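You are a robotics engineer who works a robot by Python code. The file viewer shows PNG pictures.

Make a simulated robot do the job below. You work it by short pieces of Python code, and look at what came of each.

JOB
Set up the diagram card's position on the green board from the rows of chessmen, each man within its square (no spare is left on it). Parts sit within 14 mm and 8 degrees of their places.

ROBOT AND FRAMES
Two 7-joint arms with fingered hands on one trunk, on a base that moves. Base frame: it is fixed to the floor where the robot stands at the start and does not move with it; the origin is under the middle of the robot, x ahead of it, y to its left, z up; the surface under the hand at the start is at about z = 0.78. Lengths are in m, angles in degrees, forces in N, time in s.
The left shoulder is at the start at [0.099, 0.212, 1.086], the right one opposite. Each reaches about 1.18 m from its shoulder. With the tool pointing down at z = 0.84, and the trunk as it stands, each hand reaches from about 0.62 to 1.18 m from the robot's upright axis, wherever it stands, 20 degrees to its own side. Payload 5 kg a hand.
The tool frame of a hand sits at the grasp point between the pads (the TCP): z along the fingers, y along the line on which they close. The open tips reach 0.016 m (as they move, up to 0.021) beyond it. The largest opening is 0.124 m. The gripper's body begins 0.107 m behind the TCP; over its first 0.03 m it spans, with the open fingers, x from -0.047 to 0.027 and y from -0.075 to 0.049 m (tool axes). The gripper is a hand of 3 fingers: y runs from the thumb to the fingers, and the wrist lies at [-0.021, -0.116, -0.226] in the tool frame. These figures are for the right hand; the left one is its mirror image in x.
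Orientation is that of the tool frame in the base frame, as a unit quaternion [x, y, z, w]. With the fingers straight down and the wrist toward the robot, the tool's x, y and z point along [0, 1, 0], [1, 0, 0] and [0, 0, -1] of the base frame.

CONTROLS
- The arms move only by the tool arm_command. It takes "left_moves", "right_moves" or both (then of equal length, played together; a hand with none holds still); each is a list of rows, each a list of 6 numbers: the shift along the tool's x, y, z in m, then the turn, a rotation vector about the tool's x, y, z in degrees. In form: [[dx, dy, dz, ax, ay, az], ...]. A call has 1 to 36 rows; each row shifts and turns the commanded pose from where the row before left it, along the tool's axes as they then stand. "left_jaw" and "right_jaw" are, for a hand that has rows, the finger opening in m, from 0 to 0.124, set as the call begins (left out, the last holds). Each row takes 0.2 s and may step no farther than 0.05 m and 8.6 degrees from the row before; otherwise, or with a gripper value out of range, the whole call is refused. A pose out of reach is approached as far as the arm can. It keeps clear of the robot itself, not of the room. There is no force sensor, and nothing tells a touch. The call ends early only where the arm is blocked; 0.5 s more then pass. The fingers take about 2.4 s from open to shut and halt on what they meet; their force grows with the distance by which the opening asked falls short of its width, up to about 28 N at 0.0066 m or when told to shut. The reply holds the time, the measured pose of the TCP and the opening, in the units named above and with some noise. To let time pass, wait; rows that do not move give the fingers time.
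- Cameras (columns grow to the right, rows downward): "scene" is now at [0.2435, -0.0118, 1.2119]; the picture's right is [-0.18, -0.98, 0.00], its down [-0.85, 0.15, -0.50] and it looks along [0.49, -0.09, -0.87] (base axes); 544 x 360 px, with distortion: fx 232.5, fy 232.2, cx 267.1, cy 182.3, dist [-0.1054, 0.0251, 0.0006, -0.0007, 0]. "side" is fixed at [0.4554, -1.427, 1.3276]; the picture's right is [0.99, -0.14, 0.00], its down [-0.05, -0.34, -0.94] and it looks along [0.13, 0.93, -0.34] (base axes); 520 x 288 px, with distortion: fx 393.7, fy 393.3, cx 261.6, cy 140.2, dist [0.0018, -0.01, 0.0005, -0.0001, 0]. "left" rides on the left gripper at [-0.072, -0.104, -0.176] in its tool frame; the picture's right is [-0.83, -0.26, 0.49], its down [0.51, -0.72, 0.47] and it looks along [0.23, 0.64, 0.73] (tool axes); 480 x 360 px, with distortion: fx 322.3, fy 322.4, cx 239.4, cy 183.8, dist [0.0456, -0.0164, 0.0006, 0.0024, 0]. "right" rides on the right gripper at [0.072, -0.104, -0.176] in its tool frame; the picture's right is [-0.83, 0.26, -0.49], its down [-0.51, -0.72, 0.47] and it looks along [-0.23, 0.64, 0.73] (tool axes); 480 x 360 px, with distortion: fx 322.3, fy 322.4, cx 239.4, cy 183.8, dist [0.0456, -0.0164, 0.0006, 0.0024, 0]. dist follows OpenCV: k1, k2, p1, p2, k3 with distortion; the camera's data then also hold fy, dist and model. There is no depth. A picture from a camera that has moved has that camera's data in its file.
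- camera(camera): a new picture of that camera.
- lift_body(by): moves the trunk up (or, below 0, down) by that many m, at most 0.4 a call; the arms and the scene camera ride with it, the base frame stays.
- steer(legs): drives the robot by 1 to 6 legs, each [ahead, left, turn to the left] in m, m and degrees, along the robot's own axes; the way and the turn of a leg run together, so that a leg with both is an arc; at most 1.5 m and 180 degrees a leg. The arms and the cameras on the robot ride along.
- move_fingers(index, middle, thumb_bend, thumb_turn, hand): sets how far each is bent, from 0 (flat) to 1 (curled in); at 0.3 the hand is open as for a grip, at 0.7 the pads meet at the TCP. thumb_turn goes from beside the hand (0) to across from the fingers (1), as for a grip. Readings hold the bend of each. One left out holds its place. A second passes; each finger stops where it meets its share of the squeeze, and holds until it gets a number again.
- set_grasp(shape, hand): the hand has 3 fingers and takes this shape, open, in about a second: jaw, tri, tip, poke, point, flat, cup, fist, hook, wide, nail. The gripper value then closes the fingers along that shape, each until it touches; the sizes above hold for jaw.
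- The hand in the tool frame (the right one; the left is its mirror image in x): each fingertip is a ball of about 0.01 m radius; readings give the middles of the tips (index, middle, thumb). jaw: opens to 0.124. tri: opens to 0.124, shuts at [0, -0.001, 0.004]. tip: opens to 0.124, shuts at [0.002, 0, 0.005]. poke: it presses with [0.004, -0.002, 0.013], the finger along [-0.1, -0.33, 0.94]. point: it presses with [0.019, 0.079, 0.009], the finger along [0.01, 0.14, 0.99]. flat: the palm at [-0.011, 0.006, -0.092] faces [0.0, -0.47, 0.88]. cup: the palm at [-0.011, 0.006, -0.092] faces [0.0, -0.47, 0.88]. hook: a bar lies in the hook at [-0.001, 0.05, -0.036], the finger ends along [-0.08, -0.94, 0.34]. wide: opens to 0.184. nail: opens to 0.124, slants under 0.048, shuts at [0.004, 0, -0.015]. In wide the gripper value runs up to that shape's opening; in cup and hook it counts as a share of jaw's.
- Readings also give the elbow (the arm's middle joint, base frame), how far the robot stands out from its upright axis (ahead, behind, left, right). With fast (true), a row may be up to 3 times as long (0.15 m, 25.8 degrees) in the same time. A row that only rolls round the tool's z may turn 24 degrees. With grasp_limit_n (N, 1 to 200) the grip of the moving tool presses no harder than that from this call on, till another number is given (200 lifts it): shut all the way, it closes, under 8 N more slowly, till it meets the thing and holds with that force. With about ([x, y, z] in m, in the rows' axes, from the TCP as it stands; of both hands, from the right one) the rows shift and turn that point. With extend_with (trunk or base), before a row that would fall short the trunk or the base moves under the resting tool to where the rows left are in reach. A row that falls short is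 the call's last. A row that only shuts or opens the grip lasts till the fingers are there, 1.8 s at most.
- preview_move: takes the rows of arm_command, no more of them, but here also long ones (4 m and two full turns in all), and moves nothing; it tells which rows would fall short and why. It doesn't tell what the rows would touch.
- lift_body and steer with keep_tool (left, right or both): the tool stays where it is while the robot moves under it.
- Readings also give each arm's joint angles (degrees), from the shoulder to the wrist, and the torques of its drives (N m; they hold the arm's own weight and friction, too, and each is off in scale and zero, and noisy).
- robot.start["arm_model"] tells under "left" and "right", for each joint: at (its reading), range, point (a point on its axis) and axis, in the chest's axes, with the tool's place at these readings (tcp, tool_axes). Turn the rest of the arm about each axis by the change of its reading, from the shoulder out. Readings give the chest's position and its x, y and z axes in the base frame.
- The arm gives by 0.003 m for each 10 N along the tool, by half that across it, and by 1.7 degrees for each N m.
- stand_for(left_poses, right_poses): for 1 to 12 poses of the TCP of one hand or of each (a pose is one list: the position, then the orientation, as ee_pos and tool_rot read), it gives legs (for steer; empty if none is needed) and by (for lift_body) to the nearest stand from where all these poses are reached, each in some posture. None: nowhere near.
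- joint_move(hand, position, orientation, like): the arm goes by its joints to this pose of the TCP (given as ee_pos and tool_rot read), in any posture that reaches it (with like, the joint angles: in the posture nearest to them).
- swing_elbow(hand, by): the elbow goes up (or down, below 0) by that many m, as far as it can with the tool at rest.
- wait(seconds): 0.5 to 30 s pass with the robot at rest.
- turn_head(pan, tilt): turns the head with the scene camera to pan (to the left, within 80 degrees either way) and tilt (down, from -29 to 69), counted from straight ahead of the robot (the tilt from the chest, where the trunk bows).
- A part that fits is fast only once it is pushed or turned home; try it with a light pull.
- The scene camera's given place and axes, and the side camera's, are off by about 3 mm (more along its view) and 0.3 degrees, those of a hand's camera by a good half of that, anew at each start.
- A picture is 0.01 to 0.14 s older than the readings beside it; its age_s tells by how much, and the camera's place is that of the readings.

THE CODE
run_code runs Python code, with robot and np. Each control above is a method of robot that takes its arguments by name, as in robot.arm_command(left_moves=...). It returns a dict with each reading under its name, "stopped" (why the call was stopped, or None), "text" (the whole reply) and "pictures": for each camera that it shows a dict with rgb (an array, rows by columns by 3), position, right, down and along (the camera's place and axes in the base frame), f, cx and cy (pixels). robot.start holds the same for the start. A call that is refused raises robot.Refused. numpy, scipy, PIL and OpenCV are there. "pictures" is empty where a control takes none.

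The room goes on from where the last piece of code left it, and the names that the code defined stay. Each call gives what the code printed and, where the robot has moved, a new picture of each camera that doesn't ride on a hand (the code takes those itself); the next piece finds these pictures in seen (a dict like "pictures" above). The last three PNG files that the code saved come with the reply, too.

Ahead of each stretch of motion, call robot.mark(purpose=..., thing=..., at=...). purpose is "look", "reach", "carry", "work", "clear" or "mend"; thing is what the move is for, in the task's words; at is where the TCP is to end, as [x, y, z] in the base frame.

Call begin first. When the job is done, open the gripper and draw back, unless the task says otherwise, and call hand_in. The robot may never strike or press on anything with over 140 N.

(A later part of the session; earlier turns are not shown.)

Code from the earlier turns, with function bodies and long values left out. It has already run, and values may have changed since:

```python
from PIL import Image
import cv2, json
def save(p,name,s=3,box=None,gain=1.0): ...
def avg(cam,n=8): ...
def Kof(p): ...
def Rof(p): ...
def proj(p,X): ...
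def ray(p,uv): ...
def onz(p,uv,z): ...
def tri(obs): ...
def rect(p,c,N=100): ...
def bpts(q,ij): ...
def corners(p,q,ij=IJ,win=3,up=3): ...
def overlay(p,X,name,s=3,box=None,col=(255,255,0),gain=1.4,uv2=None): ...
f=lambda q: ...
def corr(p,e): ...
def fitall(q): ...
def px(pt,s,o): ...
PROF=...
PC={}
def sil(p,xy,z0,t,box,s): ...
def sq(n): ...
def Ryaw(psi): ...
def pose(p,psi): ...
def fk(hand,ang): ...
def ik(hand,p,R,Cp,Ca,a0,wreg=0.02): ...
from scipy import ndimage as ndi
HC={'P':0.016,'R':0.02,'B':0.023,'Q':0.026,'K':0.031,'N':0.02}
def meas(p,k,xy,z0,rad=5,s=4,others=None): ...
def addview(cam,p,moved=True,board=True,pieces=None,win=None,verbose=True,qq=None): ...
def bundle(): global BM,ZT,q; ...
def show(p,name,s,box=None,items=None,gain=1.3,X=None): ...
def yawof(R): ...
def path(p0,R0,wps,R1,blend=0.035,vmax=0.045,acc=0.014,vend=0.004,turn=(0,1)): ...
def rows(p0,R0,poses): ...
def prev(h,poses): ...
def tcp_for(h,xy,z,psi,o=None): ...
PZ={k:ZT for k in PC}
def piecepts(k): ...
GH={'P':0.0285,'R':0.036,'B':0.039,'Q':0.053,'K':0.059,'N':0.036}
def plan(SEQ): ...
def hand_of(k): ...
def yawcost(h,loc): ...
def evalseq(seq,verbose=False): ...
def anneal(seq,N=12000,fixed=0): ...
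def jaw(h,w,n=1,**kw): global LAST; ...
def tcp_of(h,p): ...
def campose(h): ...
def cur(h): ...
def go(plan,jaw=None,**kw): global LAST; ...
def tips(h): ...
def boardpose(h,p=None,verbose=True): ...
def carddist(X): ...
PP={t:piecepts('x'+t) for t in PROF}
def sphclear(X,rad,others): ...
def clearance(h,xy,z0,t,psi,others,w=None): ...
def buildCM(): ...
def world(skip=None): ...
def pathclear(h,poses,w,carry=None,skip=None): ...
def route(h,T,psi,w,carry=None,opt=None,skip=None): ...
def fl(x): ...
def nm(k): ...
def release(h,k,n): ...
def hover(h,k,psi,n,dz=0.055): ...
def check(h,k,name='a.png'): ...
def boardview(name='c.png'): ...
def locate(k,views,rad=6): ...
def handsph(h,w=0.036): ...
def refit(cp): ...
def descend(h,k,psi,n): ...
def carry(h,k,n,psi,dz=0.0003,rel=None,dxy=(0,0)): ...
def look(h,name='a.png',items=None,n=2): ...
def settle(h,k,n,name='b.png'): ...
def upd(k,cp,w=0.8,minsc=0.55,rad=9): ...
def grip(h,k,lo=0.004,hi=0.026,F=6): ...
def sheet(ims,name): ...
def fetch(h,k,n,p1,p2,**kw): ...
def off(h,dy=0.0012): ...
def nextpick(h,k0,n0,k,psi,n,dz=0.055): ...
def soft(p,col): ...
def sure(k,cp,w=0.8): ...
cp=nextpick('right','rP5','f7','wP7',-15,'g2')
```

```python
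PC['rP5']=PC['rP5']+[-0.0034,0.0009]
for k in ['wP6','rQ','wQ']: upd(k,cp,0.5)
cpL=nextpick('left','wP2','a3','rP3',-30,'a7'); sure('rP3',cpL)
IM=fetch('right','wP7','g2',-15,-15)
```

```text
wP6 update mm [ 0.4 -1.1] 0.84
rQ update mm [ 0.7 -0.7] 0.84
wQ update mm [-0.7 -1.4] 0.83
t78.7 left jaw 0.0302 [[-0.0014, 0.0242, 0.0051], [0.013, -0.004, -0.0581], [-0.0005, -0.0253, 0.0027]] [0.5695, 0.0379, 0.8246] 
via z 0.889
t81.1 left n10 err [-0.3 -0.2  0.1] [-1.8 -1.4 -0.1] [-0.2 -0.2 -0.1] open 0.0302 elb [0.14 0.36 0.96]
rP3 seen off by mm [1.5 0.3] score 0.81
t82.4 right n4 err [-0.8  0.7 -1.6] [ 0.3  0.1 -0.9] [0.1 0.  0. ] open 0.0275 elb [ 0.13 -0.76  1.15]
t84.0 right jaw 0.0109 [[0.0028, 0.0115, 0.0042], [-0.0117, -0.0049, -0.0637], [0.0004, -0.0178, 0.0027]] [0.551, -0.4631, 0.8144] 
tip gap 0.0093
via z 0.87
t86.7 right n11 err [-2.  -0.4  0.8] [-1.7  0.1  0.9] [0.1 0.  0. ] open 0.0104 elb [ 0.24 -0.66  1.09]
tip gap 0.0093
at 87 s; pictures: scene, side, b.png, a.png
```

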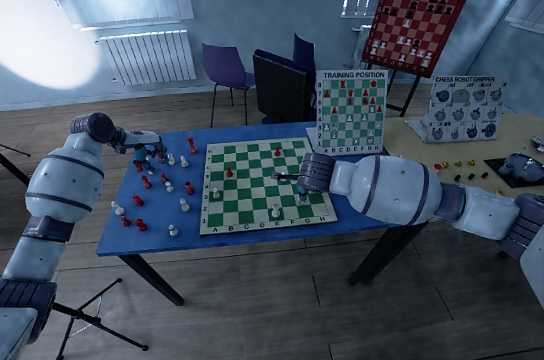

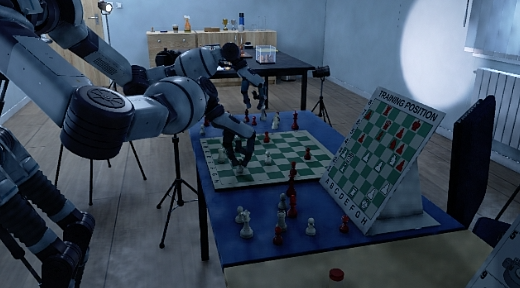

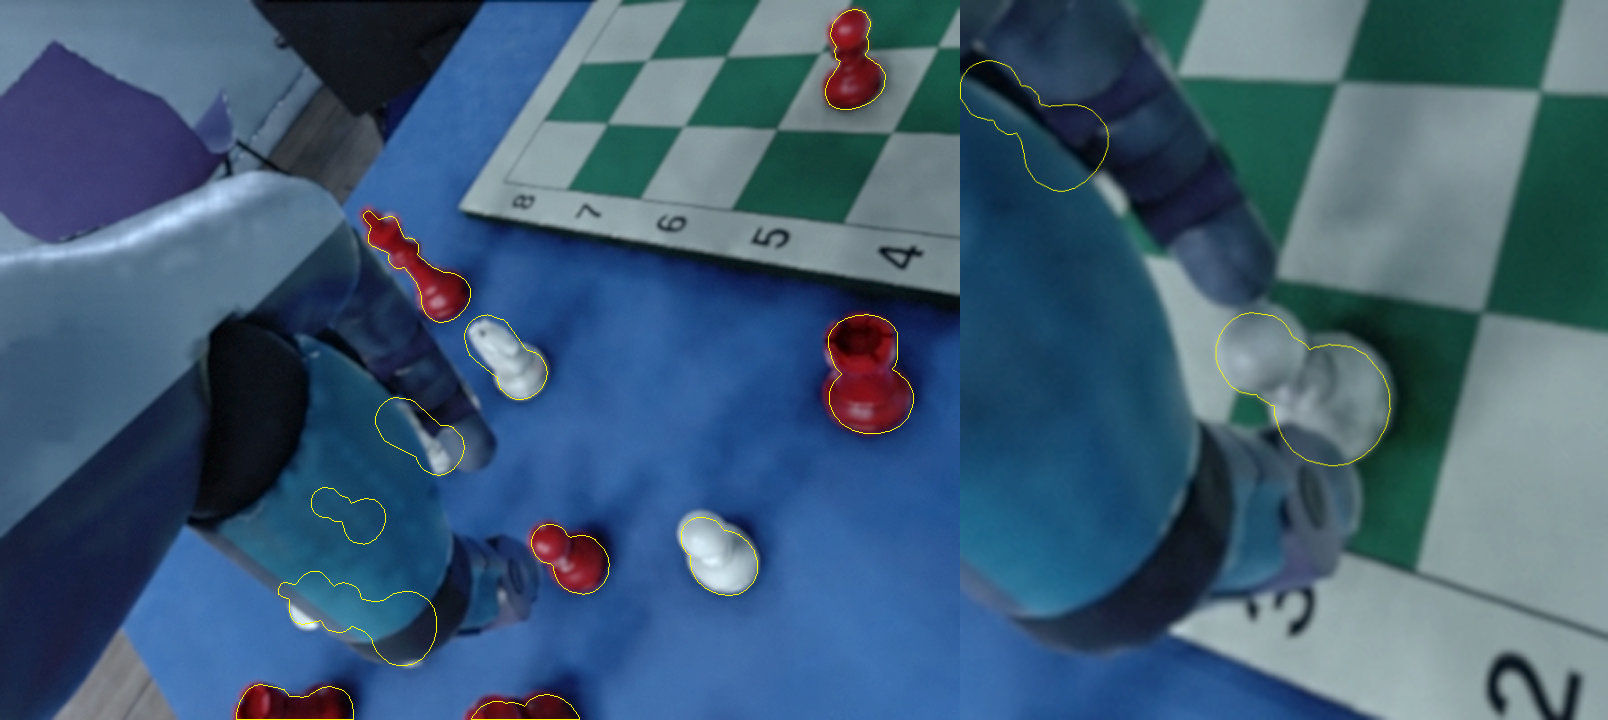

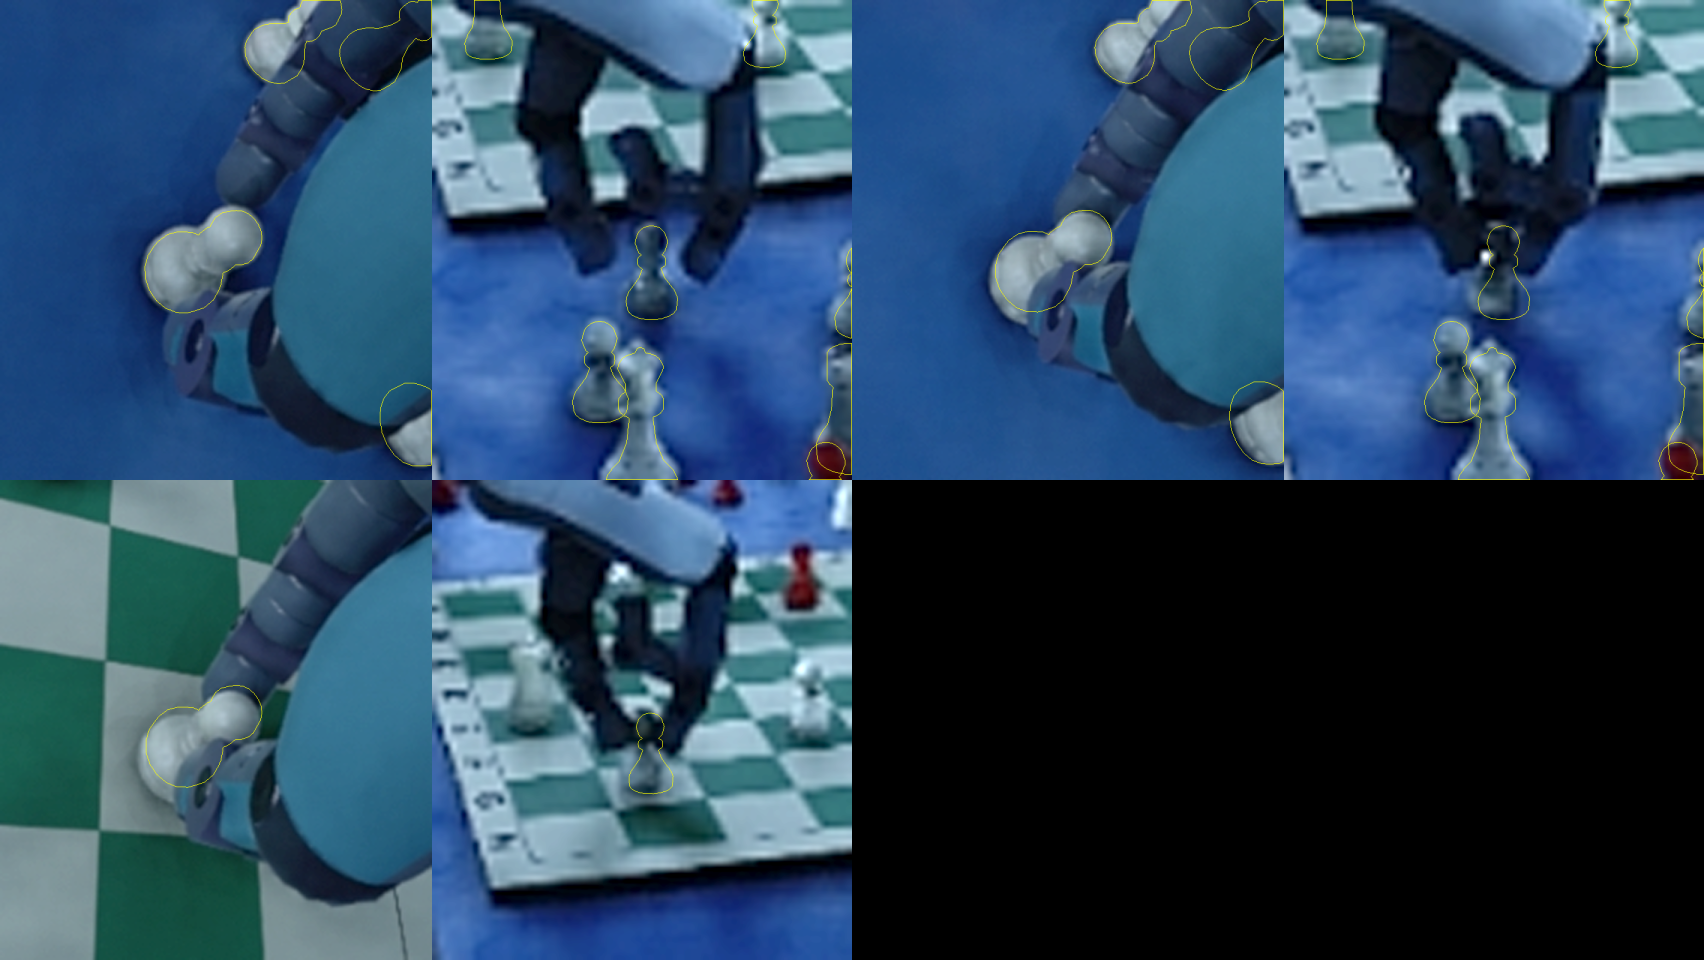

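```python
def off(h,dy=0.0004): return np.array([0.0015 if h=='right' else -0.0015,dy,0])
for k in ['wP1','rR2','rK']: upd(k,cpL,0.5)
KN=[cpL]
cp=nextpick('right','wP7','g2','rP7',-15,'g6'); sure('rP7',cp)
IM=fetch('left','rP3','a7',-30,-30)
```

```text
wP1 update mm [ 1.5 -0.5] 0.79
rR2 update mm [1.1 1. ] 0.83
rK update mm [ 1.3 -0.3] 0.81
t88.1 right jaw 0.0284 [[0.0025, 0.024, 0.0052], [-0.013, -0.0057, -0.0606], [0.0004, -0.025, 0.003]] [0.5473, -0.2696, 0.8262] 
via z 0.889
t91.4 right n14 err [-1.1 -1.1 -1.4] [-1.2  1.2 -0.5] [0.1 0.  0. ] open 0.0287 elb [ 0.08 -0.79  1.2 ]
rP7 seen off by mm [ 3.3 -0.9] score 0.76
t92.6 left n4 err [0.6 1.2 0.3] [-1.2  1.6  0.1] [-0.1 -0.2 -0.2] open 0.0302 elb [0.13 0.34 0.95]
t94.4 left jaw 0.0118 [[-0.0034, 0.0149, 0.0051], [0.0128, -0.0055, -0.0635], [0.0005, -0.0138, 0.0026]] [0.6573, 0.2559, 0.8144] 
tip gap 0.0087
via z 0.875
t97.2 left n12 err [ 2.  -1.3  0.1] [-0.7 -0.9  0.3] [ 0.   0.1 -0.1] open 0.0107 elb [0.25 0.22 0.97]
tip gap 0.0087
at 97 s; pictures: scene, side, b.png, a.png
```

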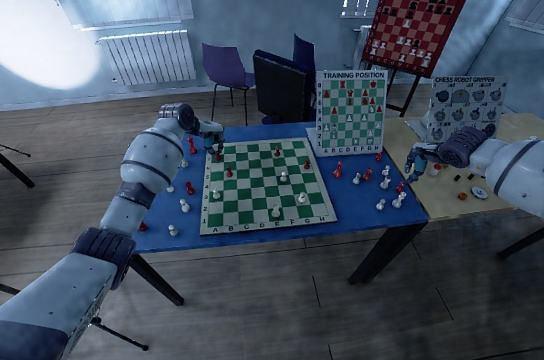

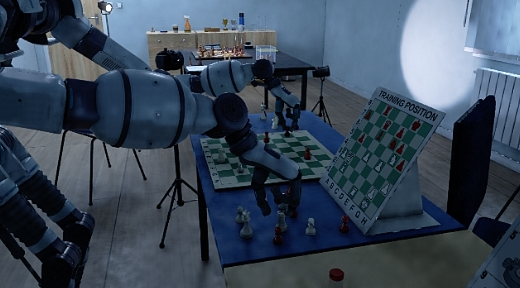

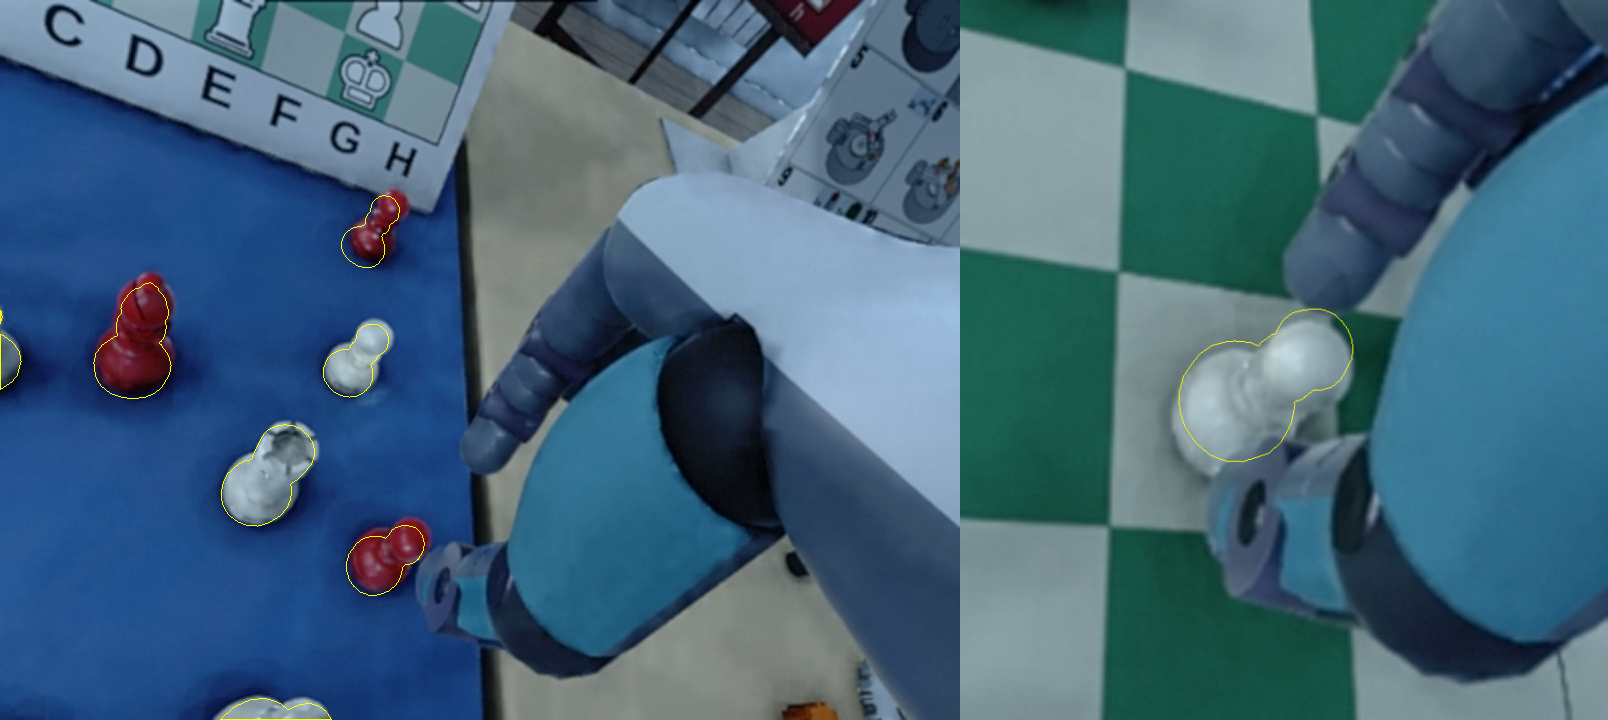

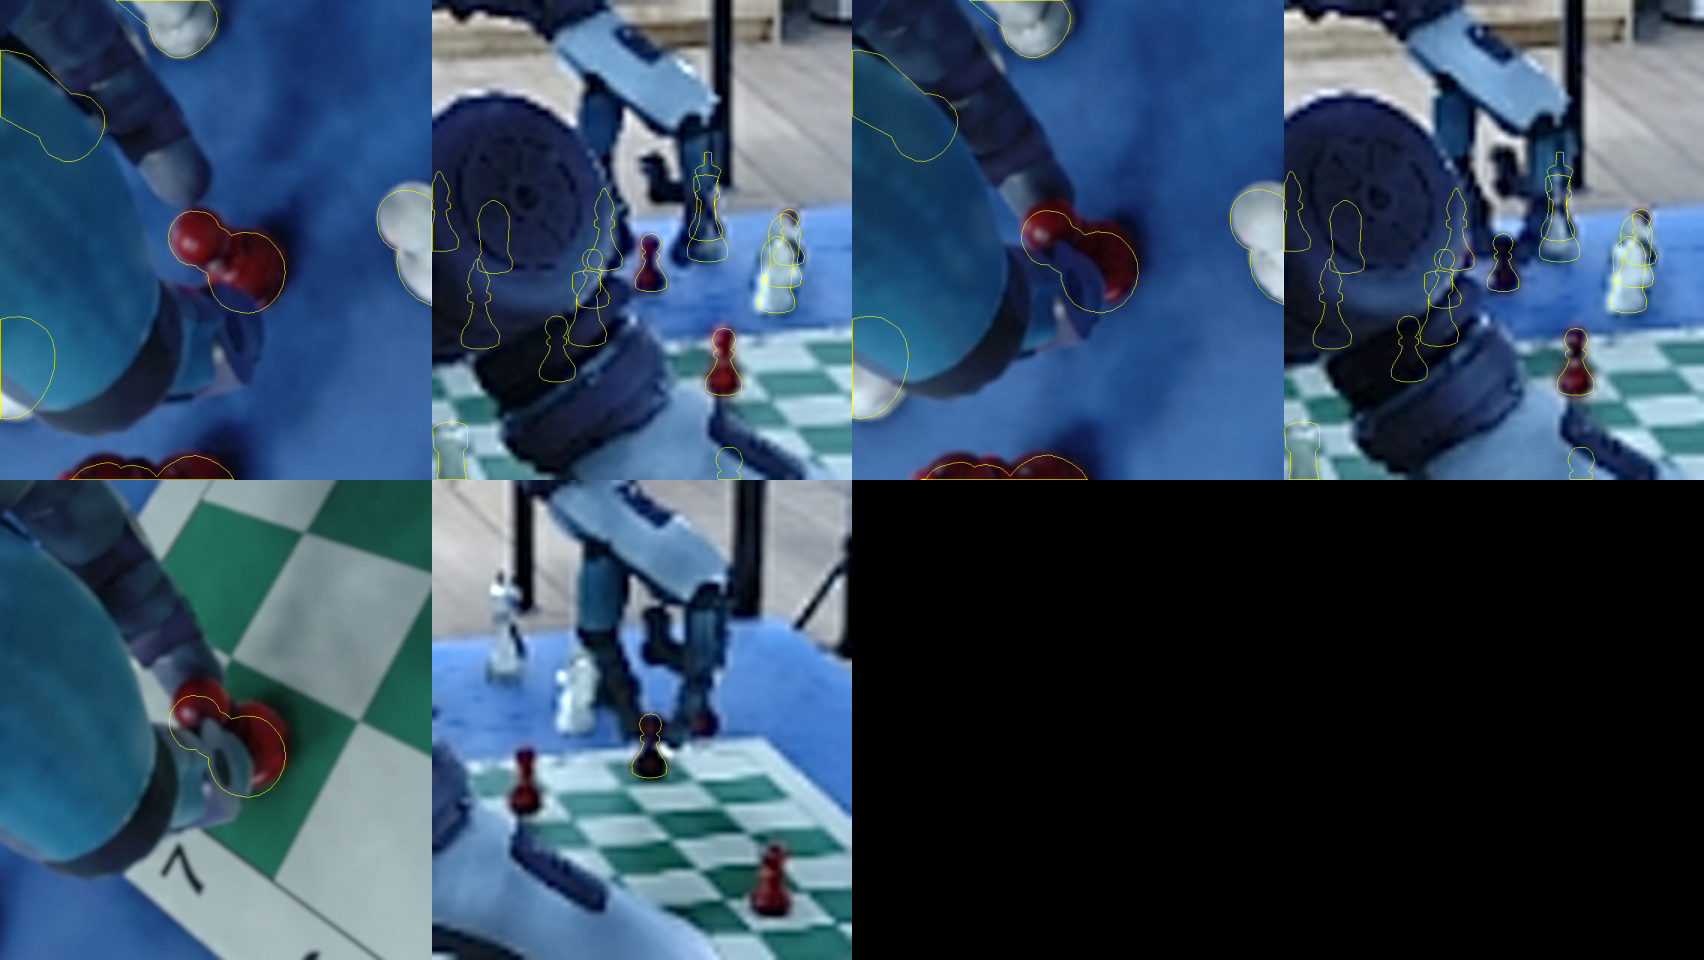

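```python
upd('rB2',cp,0.6)
PC['wB1']=PC['wB1']+[0,-0.003]
cpL=nextpick('left','rP3','a7','wB1',-30,'b2'); sure('wB1',cpL)
def off(h,dy=None): return np.array([0.0015,0.0004,0]) if h=='right' else np.array([-0.0015,0.0016,0])
IM=fetch('right','rP7','g6',-15,-15)
```

```text
rB2 update mm [2.7 1.7] 0.79
t98.9 left jaw 0.0277 [[-0.0017, 0.0236, 0.0052], [0.0125, -0.0048, -0.0571], [0.0002, -0.0249, 0.0029]] [0.7688, 0.0581, 0.8255] 
rP3 on a7 off mm [ 1.9 -3.7] 0.83
via z 0.899
t101.5 left n11 err [ 0.5 -0.  -0.4] [-0.3 -0.6 -0.8] [ 0. -0.  0.] open 0.0278 elb [0.06 0.36 0.92]
wB1 seen off by mm [-0.3  3. ] score 0.72
t102.7 right n4 err [-1.1 -0.9 -0.4] [-0.5 -0.3 -1.1] [ 0.1  0.  -0. ] open 0.0287 elb [ 0.09 -0.79  1.19]
t104.2 right jaw 0.007 [[0.0036, 0.0116, 0.0056], [-0.0126, -0.0044, -0.0636], [0.0006, -0.0173, 0.0035]] [0.6018, -0.6535, 0.8137] 
tip gap 0.0089
via z 0.915
t108.2 right n18 err [ 0.8 -2.6  1.2] [ 1.4 -1.4  1.3] [ 0.1 -0.   0. ] open 0.0062 elb [ 0.32 -0.55  1.11]
tip gap 0.0073
at 108 s; pictures: scene, side, b.png, a.png
```

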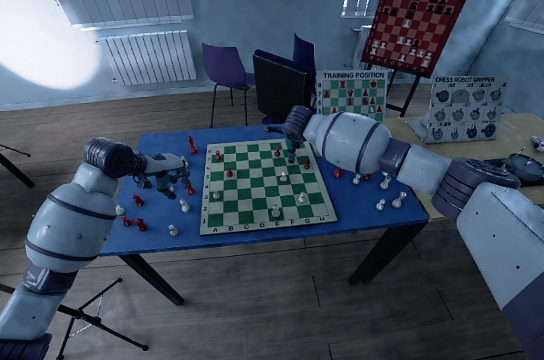

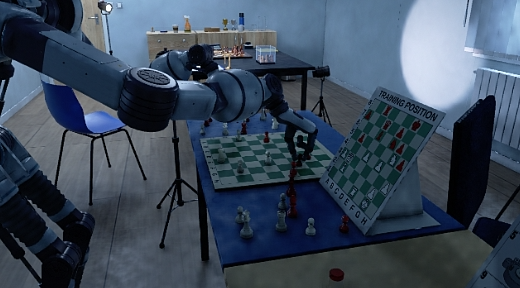

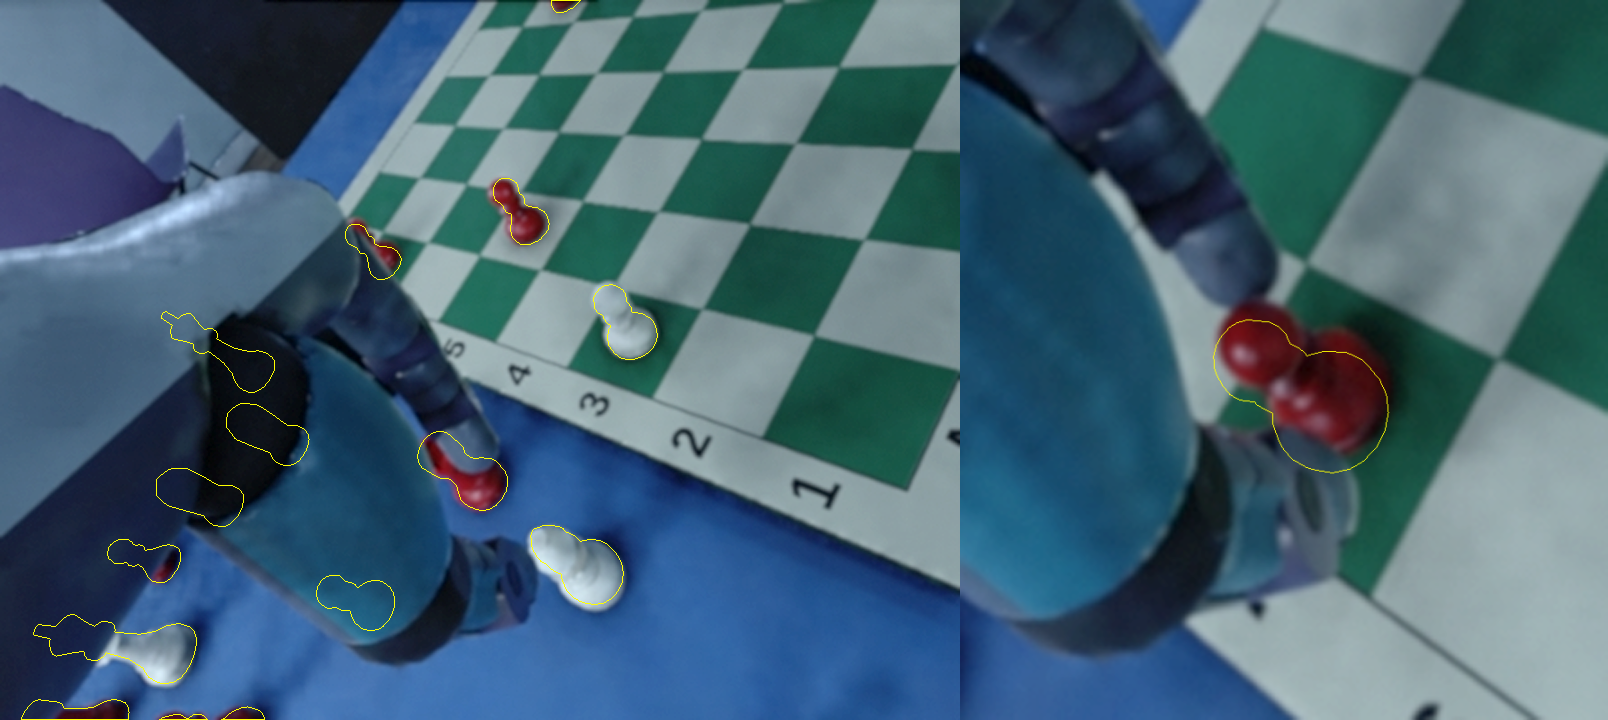

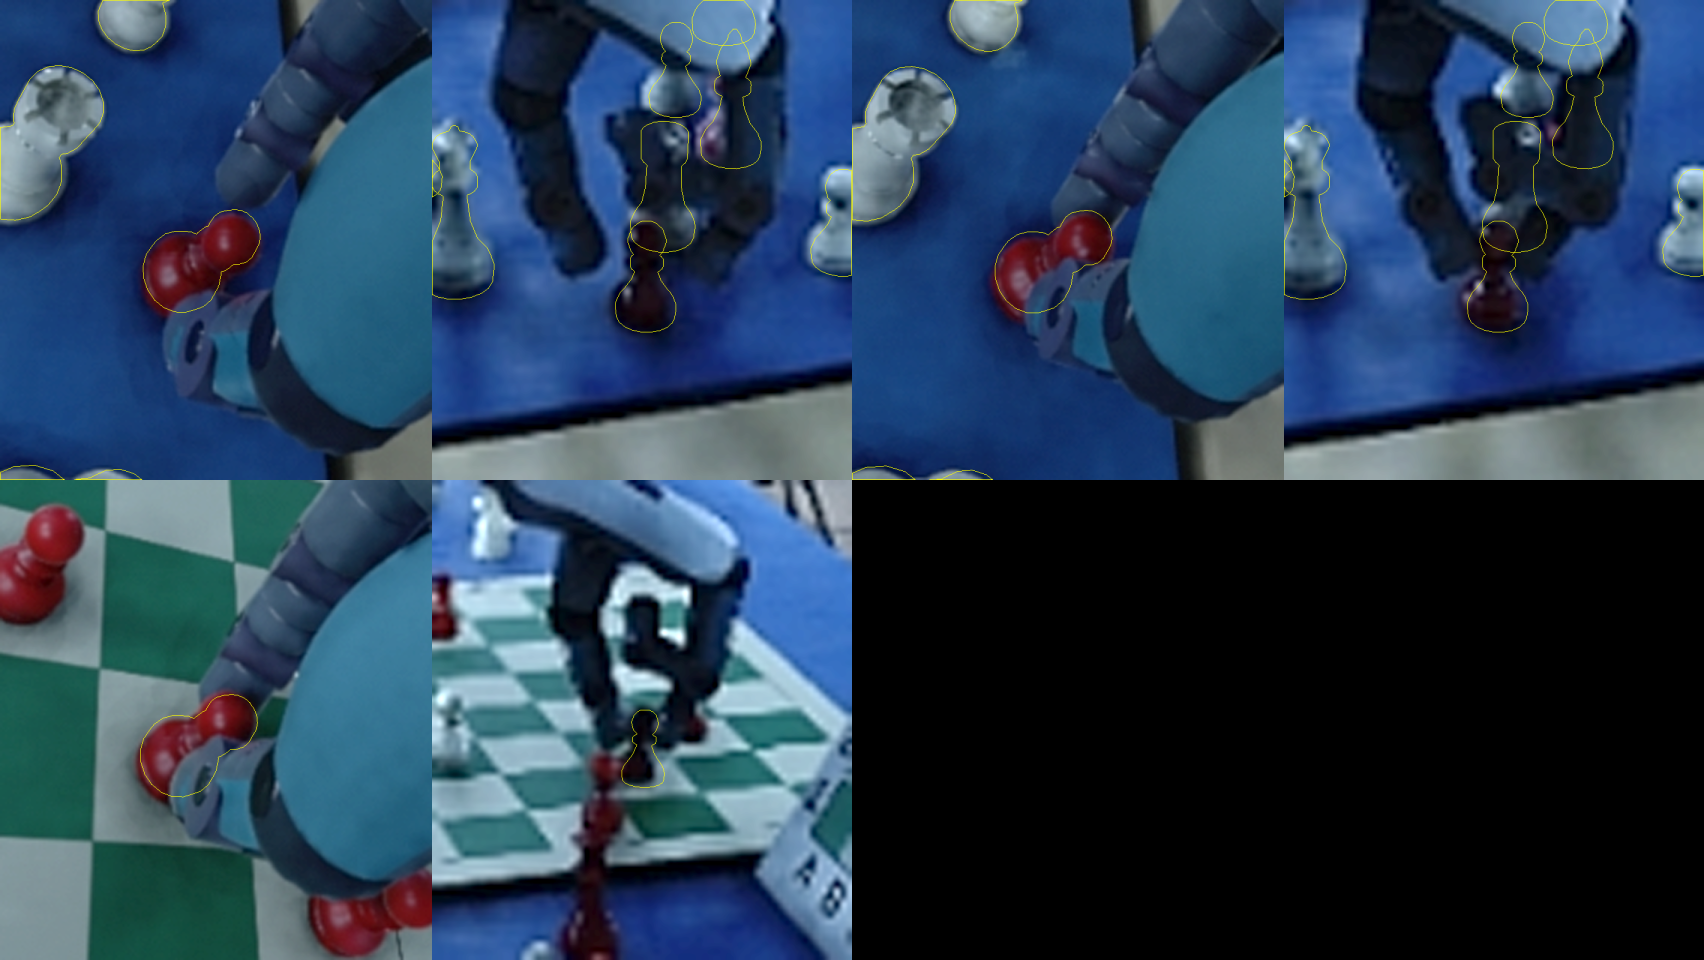

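```python
PC['rP3']=PC['rP3']+[0.0019,-0.0037]
cp=nextpick('right','rP7','g6','rB2',-15,'d6'); sure('rB2',cp)
xy,sc,cpL=check('left','wB1',None)
Image.fromarray(np.hstack([show(cpL,None,8,(245,240,335,320)),show(cp,None,8,(150,240,240,320))])).save('a.png')
```

```text
t109.9 right jaw 0.0249 [[0.0009, 0.0239, 0.0062], [-0.0132, -0.0039, -0.0568], [0.0003, -0.0255, 0.0038]] [0.7497, -0.2502, 0.8263] 
rP7 on g6 off mm [-2.3  2.3] 0.67
via z 0.899
t112.8 right n12 err [-1.9 -0.4  1.3] [-0.5  1.6  0.5] [0.1 0.1 0. ] open 0.0249 elb [ 0.16 -0.75  1.17]
rB2 seen off by mm [ 0.1 -0.7] score 0.78
wB1 seen off by mm [0.1 0.6] score 0.73
at 113 s; pictures: scene, side, b.png, a.png
```

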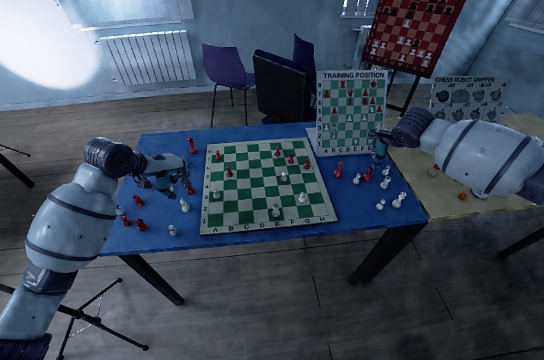

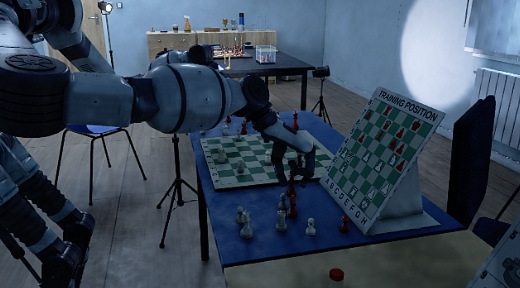

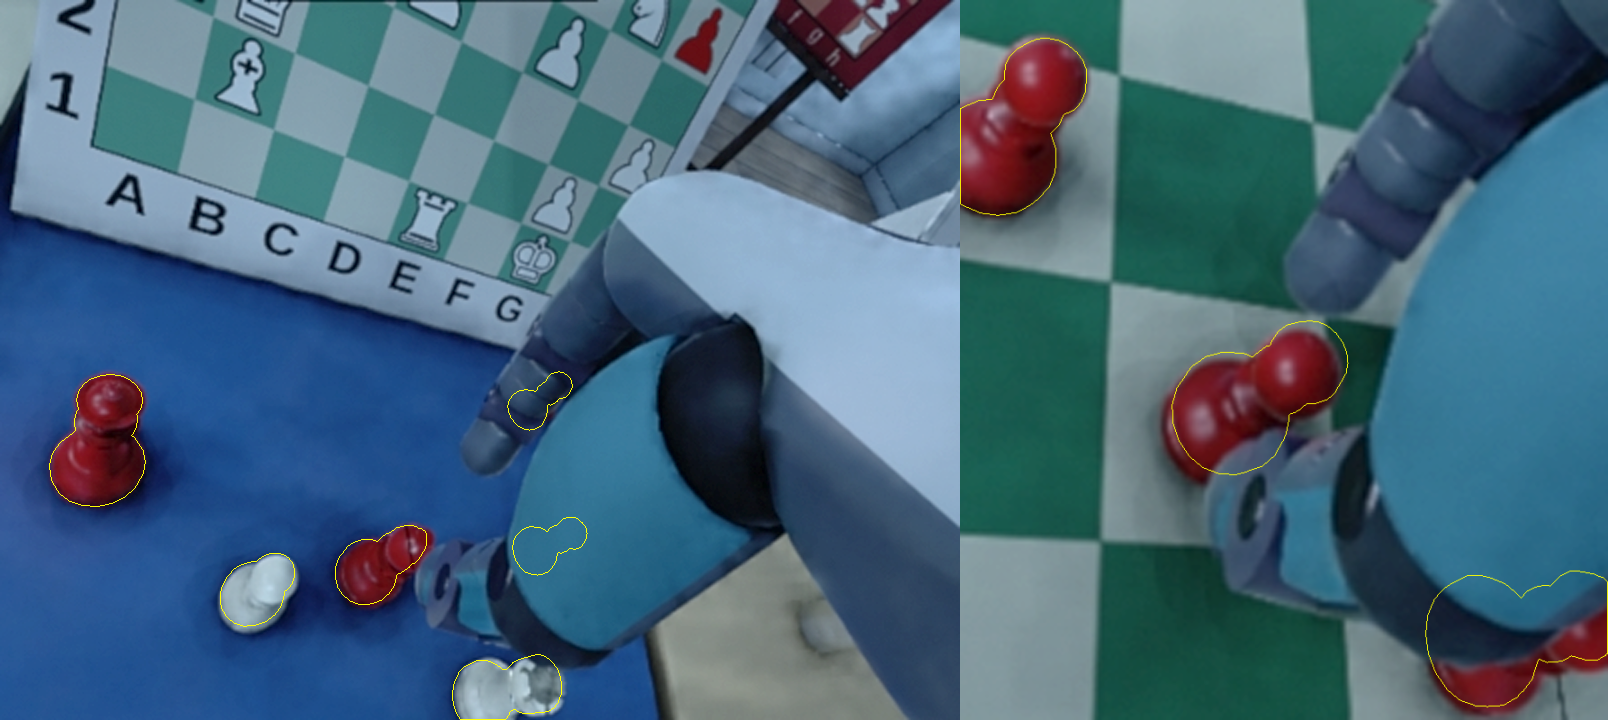

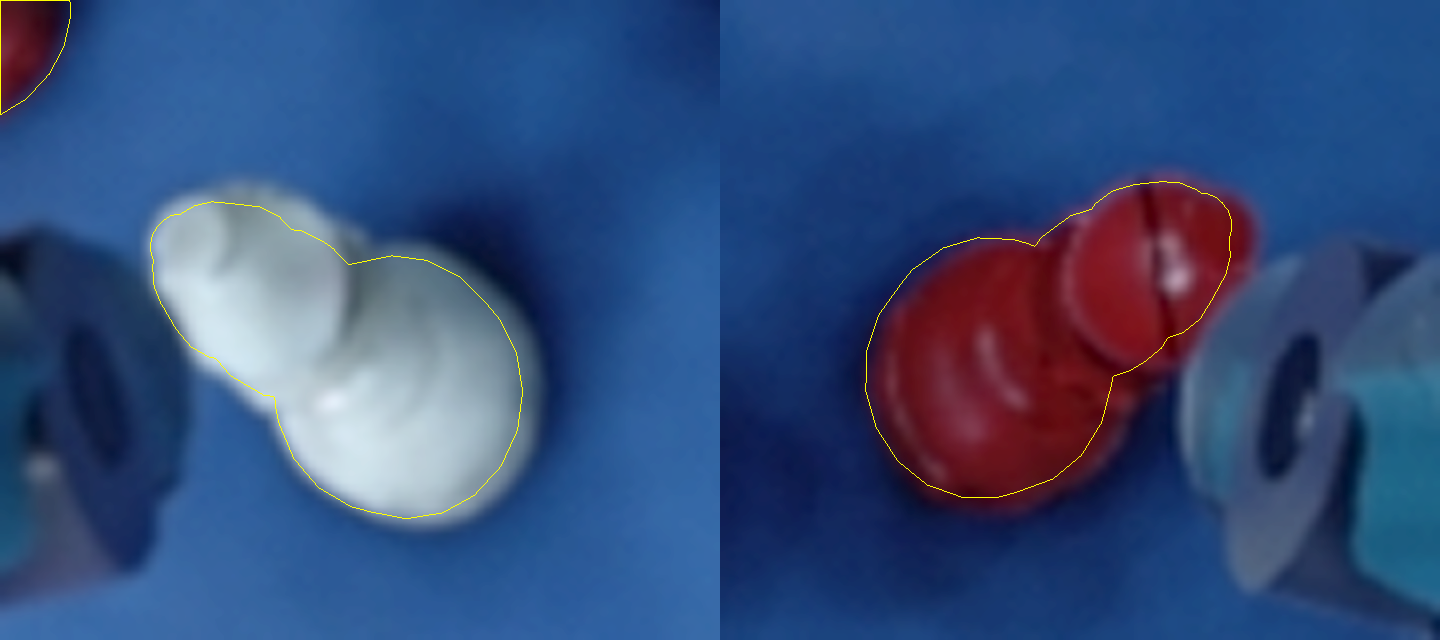

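```python
def nudge(k,cp,d):
    z=PZ[k]+HC[k[1]]; u=proj(cp,[*PC[k],z])[0]; xy=onz(cp,u+d,z)[0][:2]; print(k,'nudge',((xy-PC[k])*1000).round(1)); PC[k]=xy
PC['rP7']=PC['rP7']+[-0.0023,0.0023]
nudge('wB1',cpL,[1.0,-0.5]); nudge('rB2',cp,[1.2,0.7])
PROF['B']=[(0,13.5),(5,14),(9,12.5),(14,9),(22,5.8),(30,4.5),(32,8.6),(35,8.6),(37,5.5),(40,6.6),(45,8.2),(51,6.8),(56,3.4),(58,3.2),(61.5,1.5)]; PP['B']=piecepts('xB')
for k in ['wP6','rQ']: upd(k,cp,0.5)
IM=fetch('left','wB1','b2',-30,-30)
```

```text
wB1 nudge [-0.5 -0.8]
rB2 nudge [-0.4 -1.1]
wP6 update mm [-1.  -0.4] 0.85
rQ update mm [ 0.2 -0.1] 0.87
t114.0 left n4 err [ 1.2 -0.5 -1.1] [-2.  -0.8 -0.8] [0.1 0.  0. ] open 0.0278 elb [0.03 0.35 0.91]
t115.6 left jaw 0.0126 [[-0.0031, 0.0134, 0.0048], [0.0126, -0.0051, -0.0637], [0.0003, -0.0175, 0.003]] [0.5224, 0.141, 0.8234] 
tip gap 0.0109
via z 0.875
t117.9 left n10 err [ 3.1 -0.1  0.6] [ 1.4 -1.2  0.3] [0.2 0.1 0. ] open 0.0126 elb [0.09 0.27 0.88]
tip gap 0.0109
at 118 s; pictures: scene, side, a.png
```

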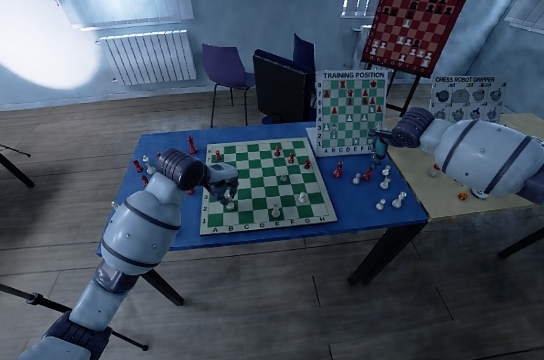

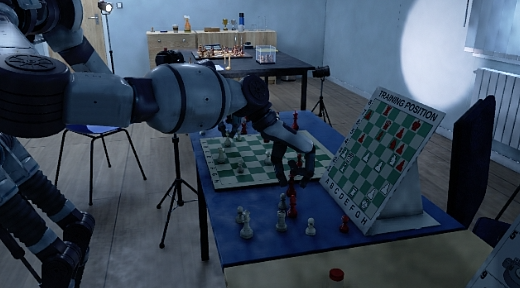

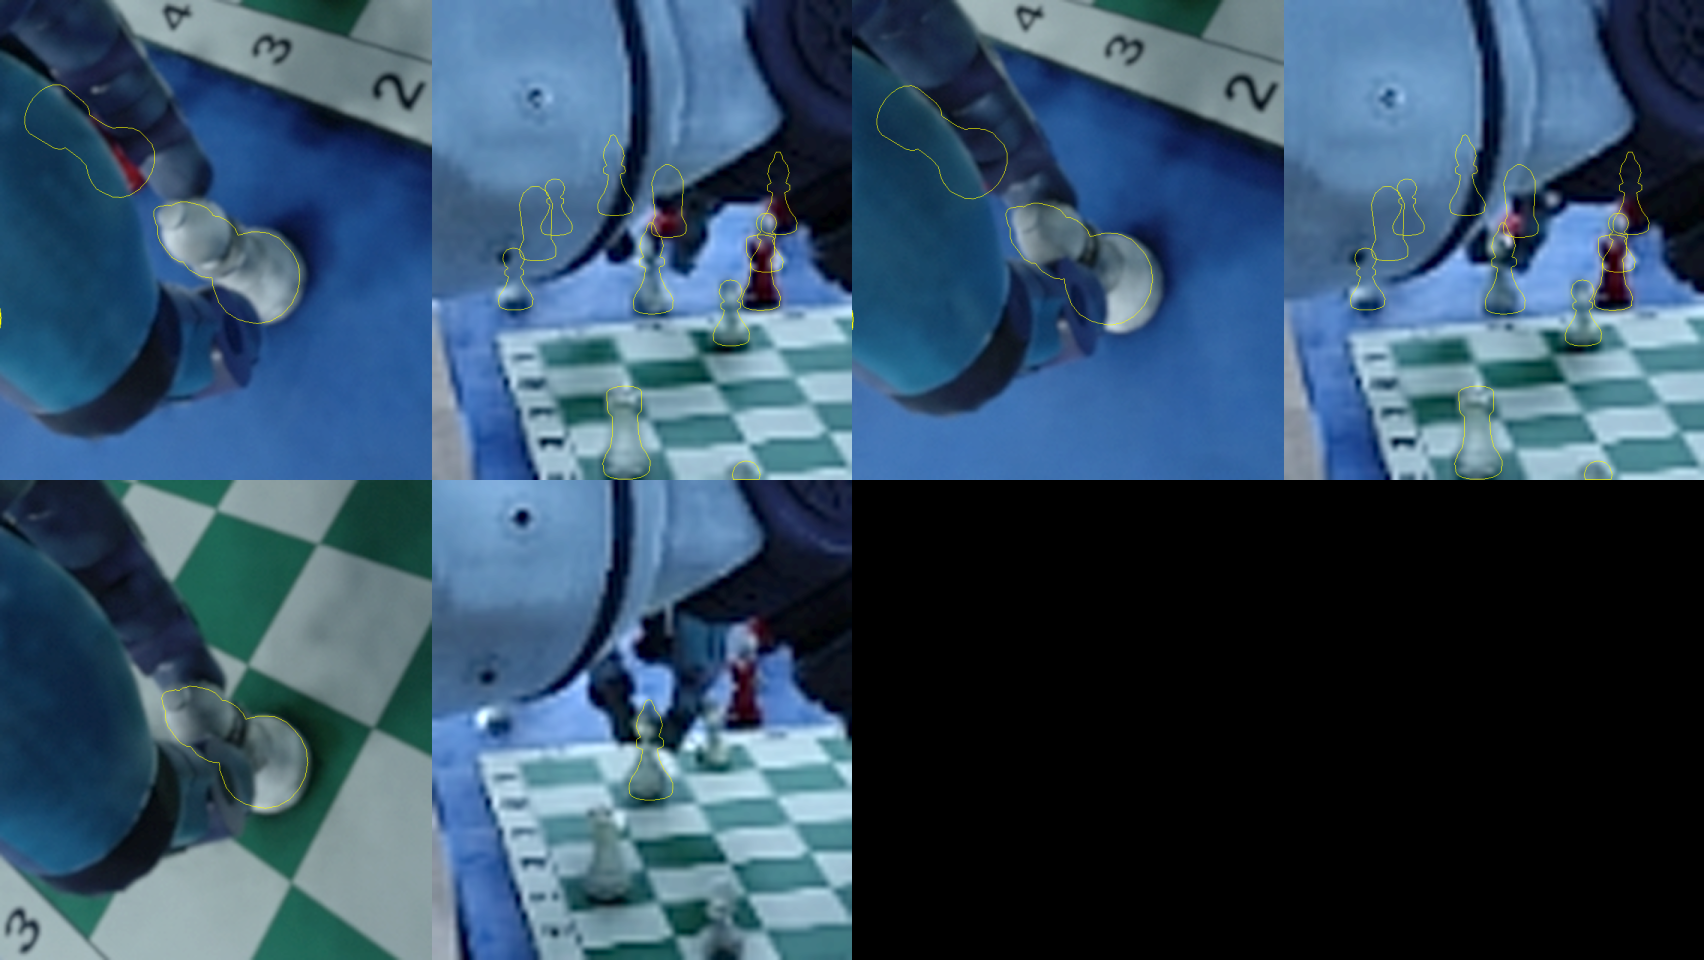

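```python
cpL=nextpick('left','wB1','b2','rR2',-30,'c8'); sure('rR2',cpL); KN.append(cpL)
IM=fetch('right','rB2','d6',-15,-15)
```

```text
t119.7 left jaw 0.0289 [[-0.0028, 0.024, 0.0045], [0.0119, -0.0059, -0.0587], [-0.0001, -0.0256, 0.0032]] [0.526, -0.0175, 0.8369] 
via z 0.901
t121.9 left n9 err [1.6 1.2 0.8] [-0.9  0.2 -1.3] [ 0.1  0.1 -0. ] open 0.0316 elb [0.12 0.33 0.93]
rR2 seen off by mm [-0.2 -0.9] score 0.88
t123.3 right n5 err [-0.9  0.7  0.8] [-0.8  0.1 -0.2] [0.1 0.  0. ] open 0.0249 elb [ 0.17 -0.74  1.15]
t124.6 right jaw 0.0098 [[0.0027, 0.0142, 0.0061], [-0.0129, -0.0037, -0.0644], [0.0002, -0.0178, 0.0037]] [0.6604, -0.539, 0.8248] 
tip gap 0.012
via z 0.925
t128.6 right n18 err [-0.9  0.5  0.8] [-0.2  1.2  0.3] [-0.2 -0.2  0. ] open 0.0099 elb [ 0.36 -0.44  1.11]
tip gap 0.012
at 129 s; pictures: scene, side, b.png, a.png
```

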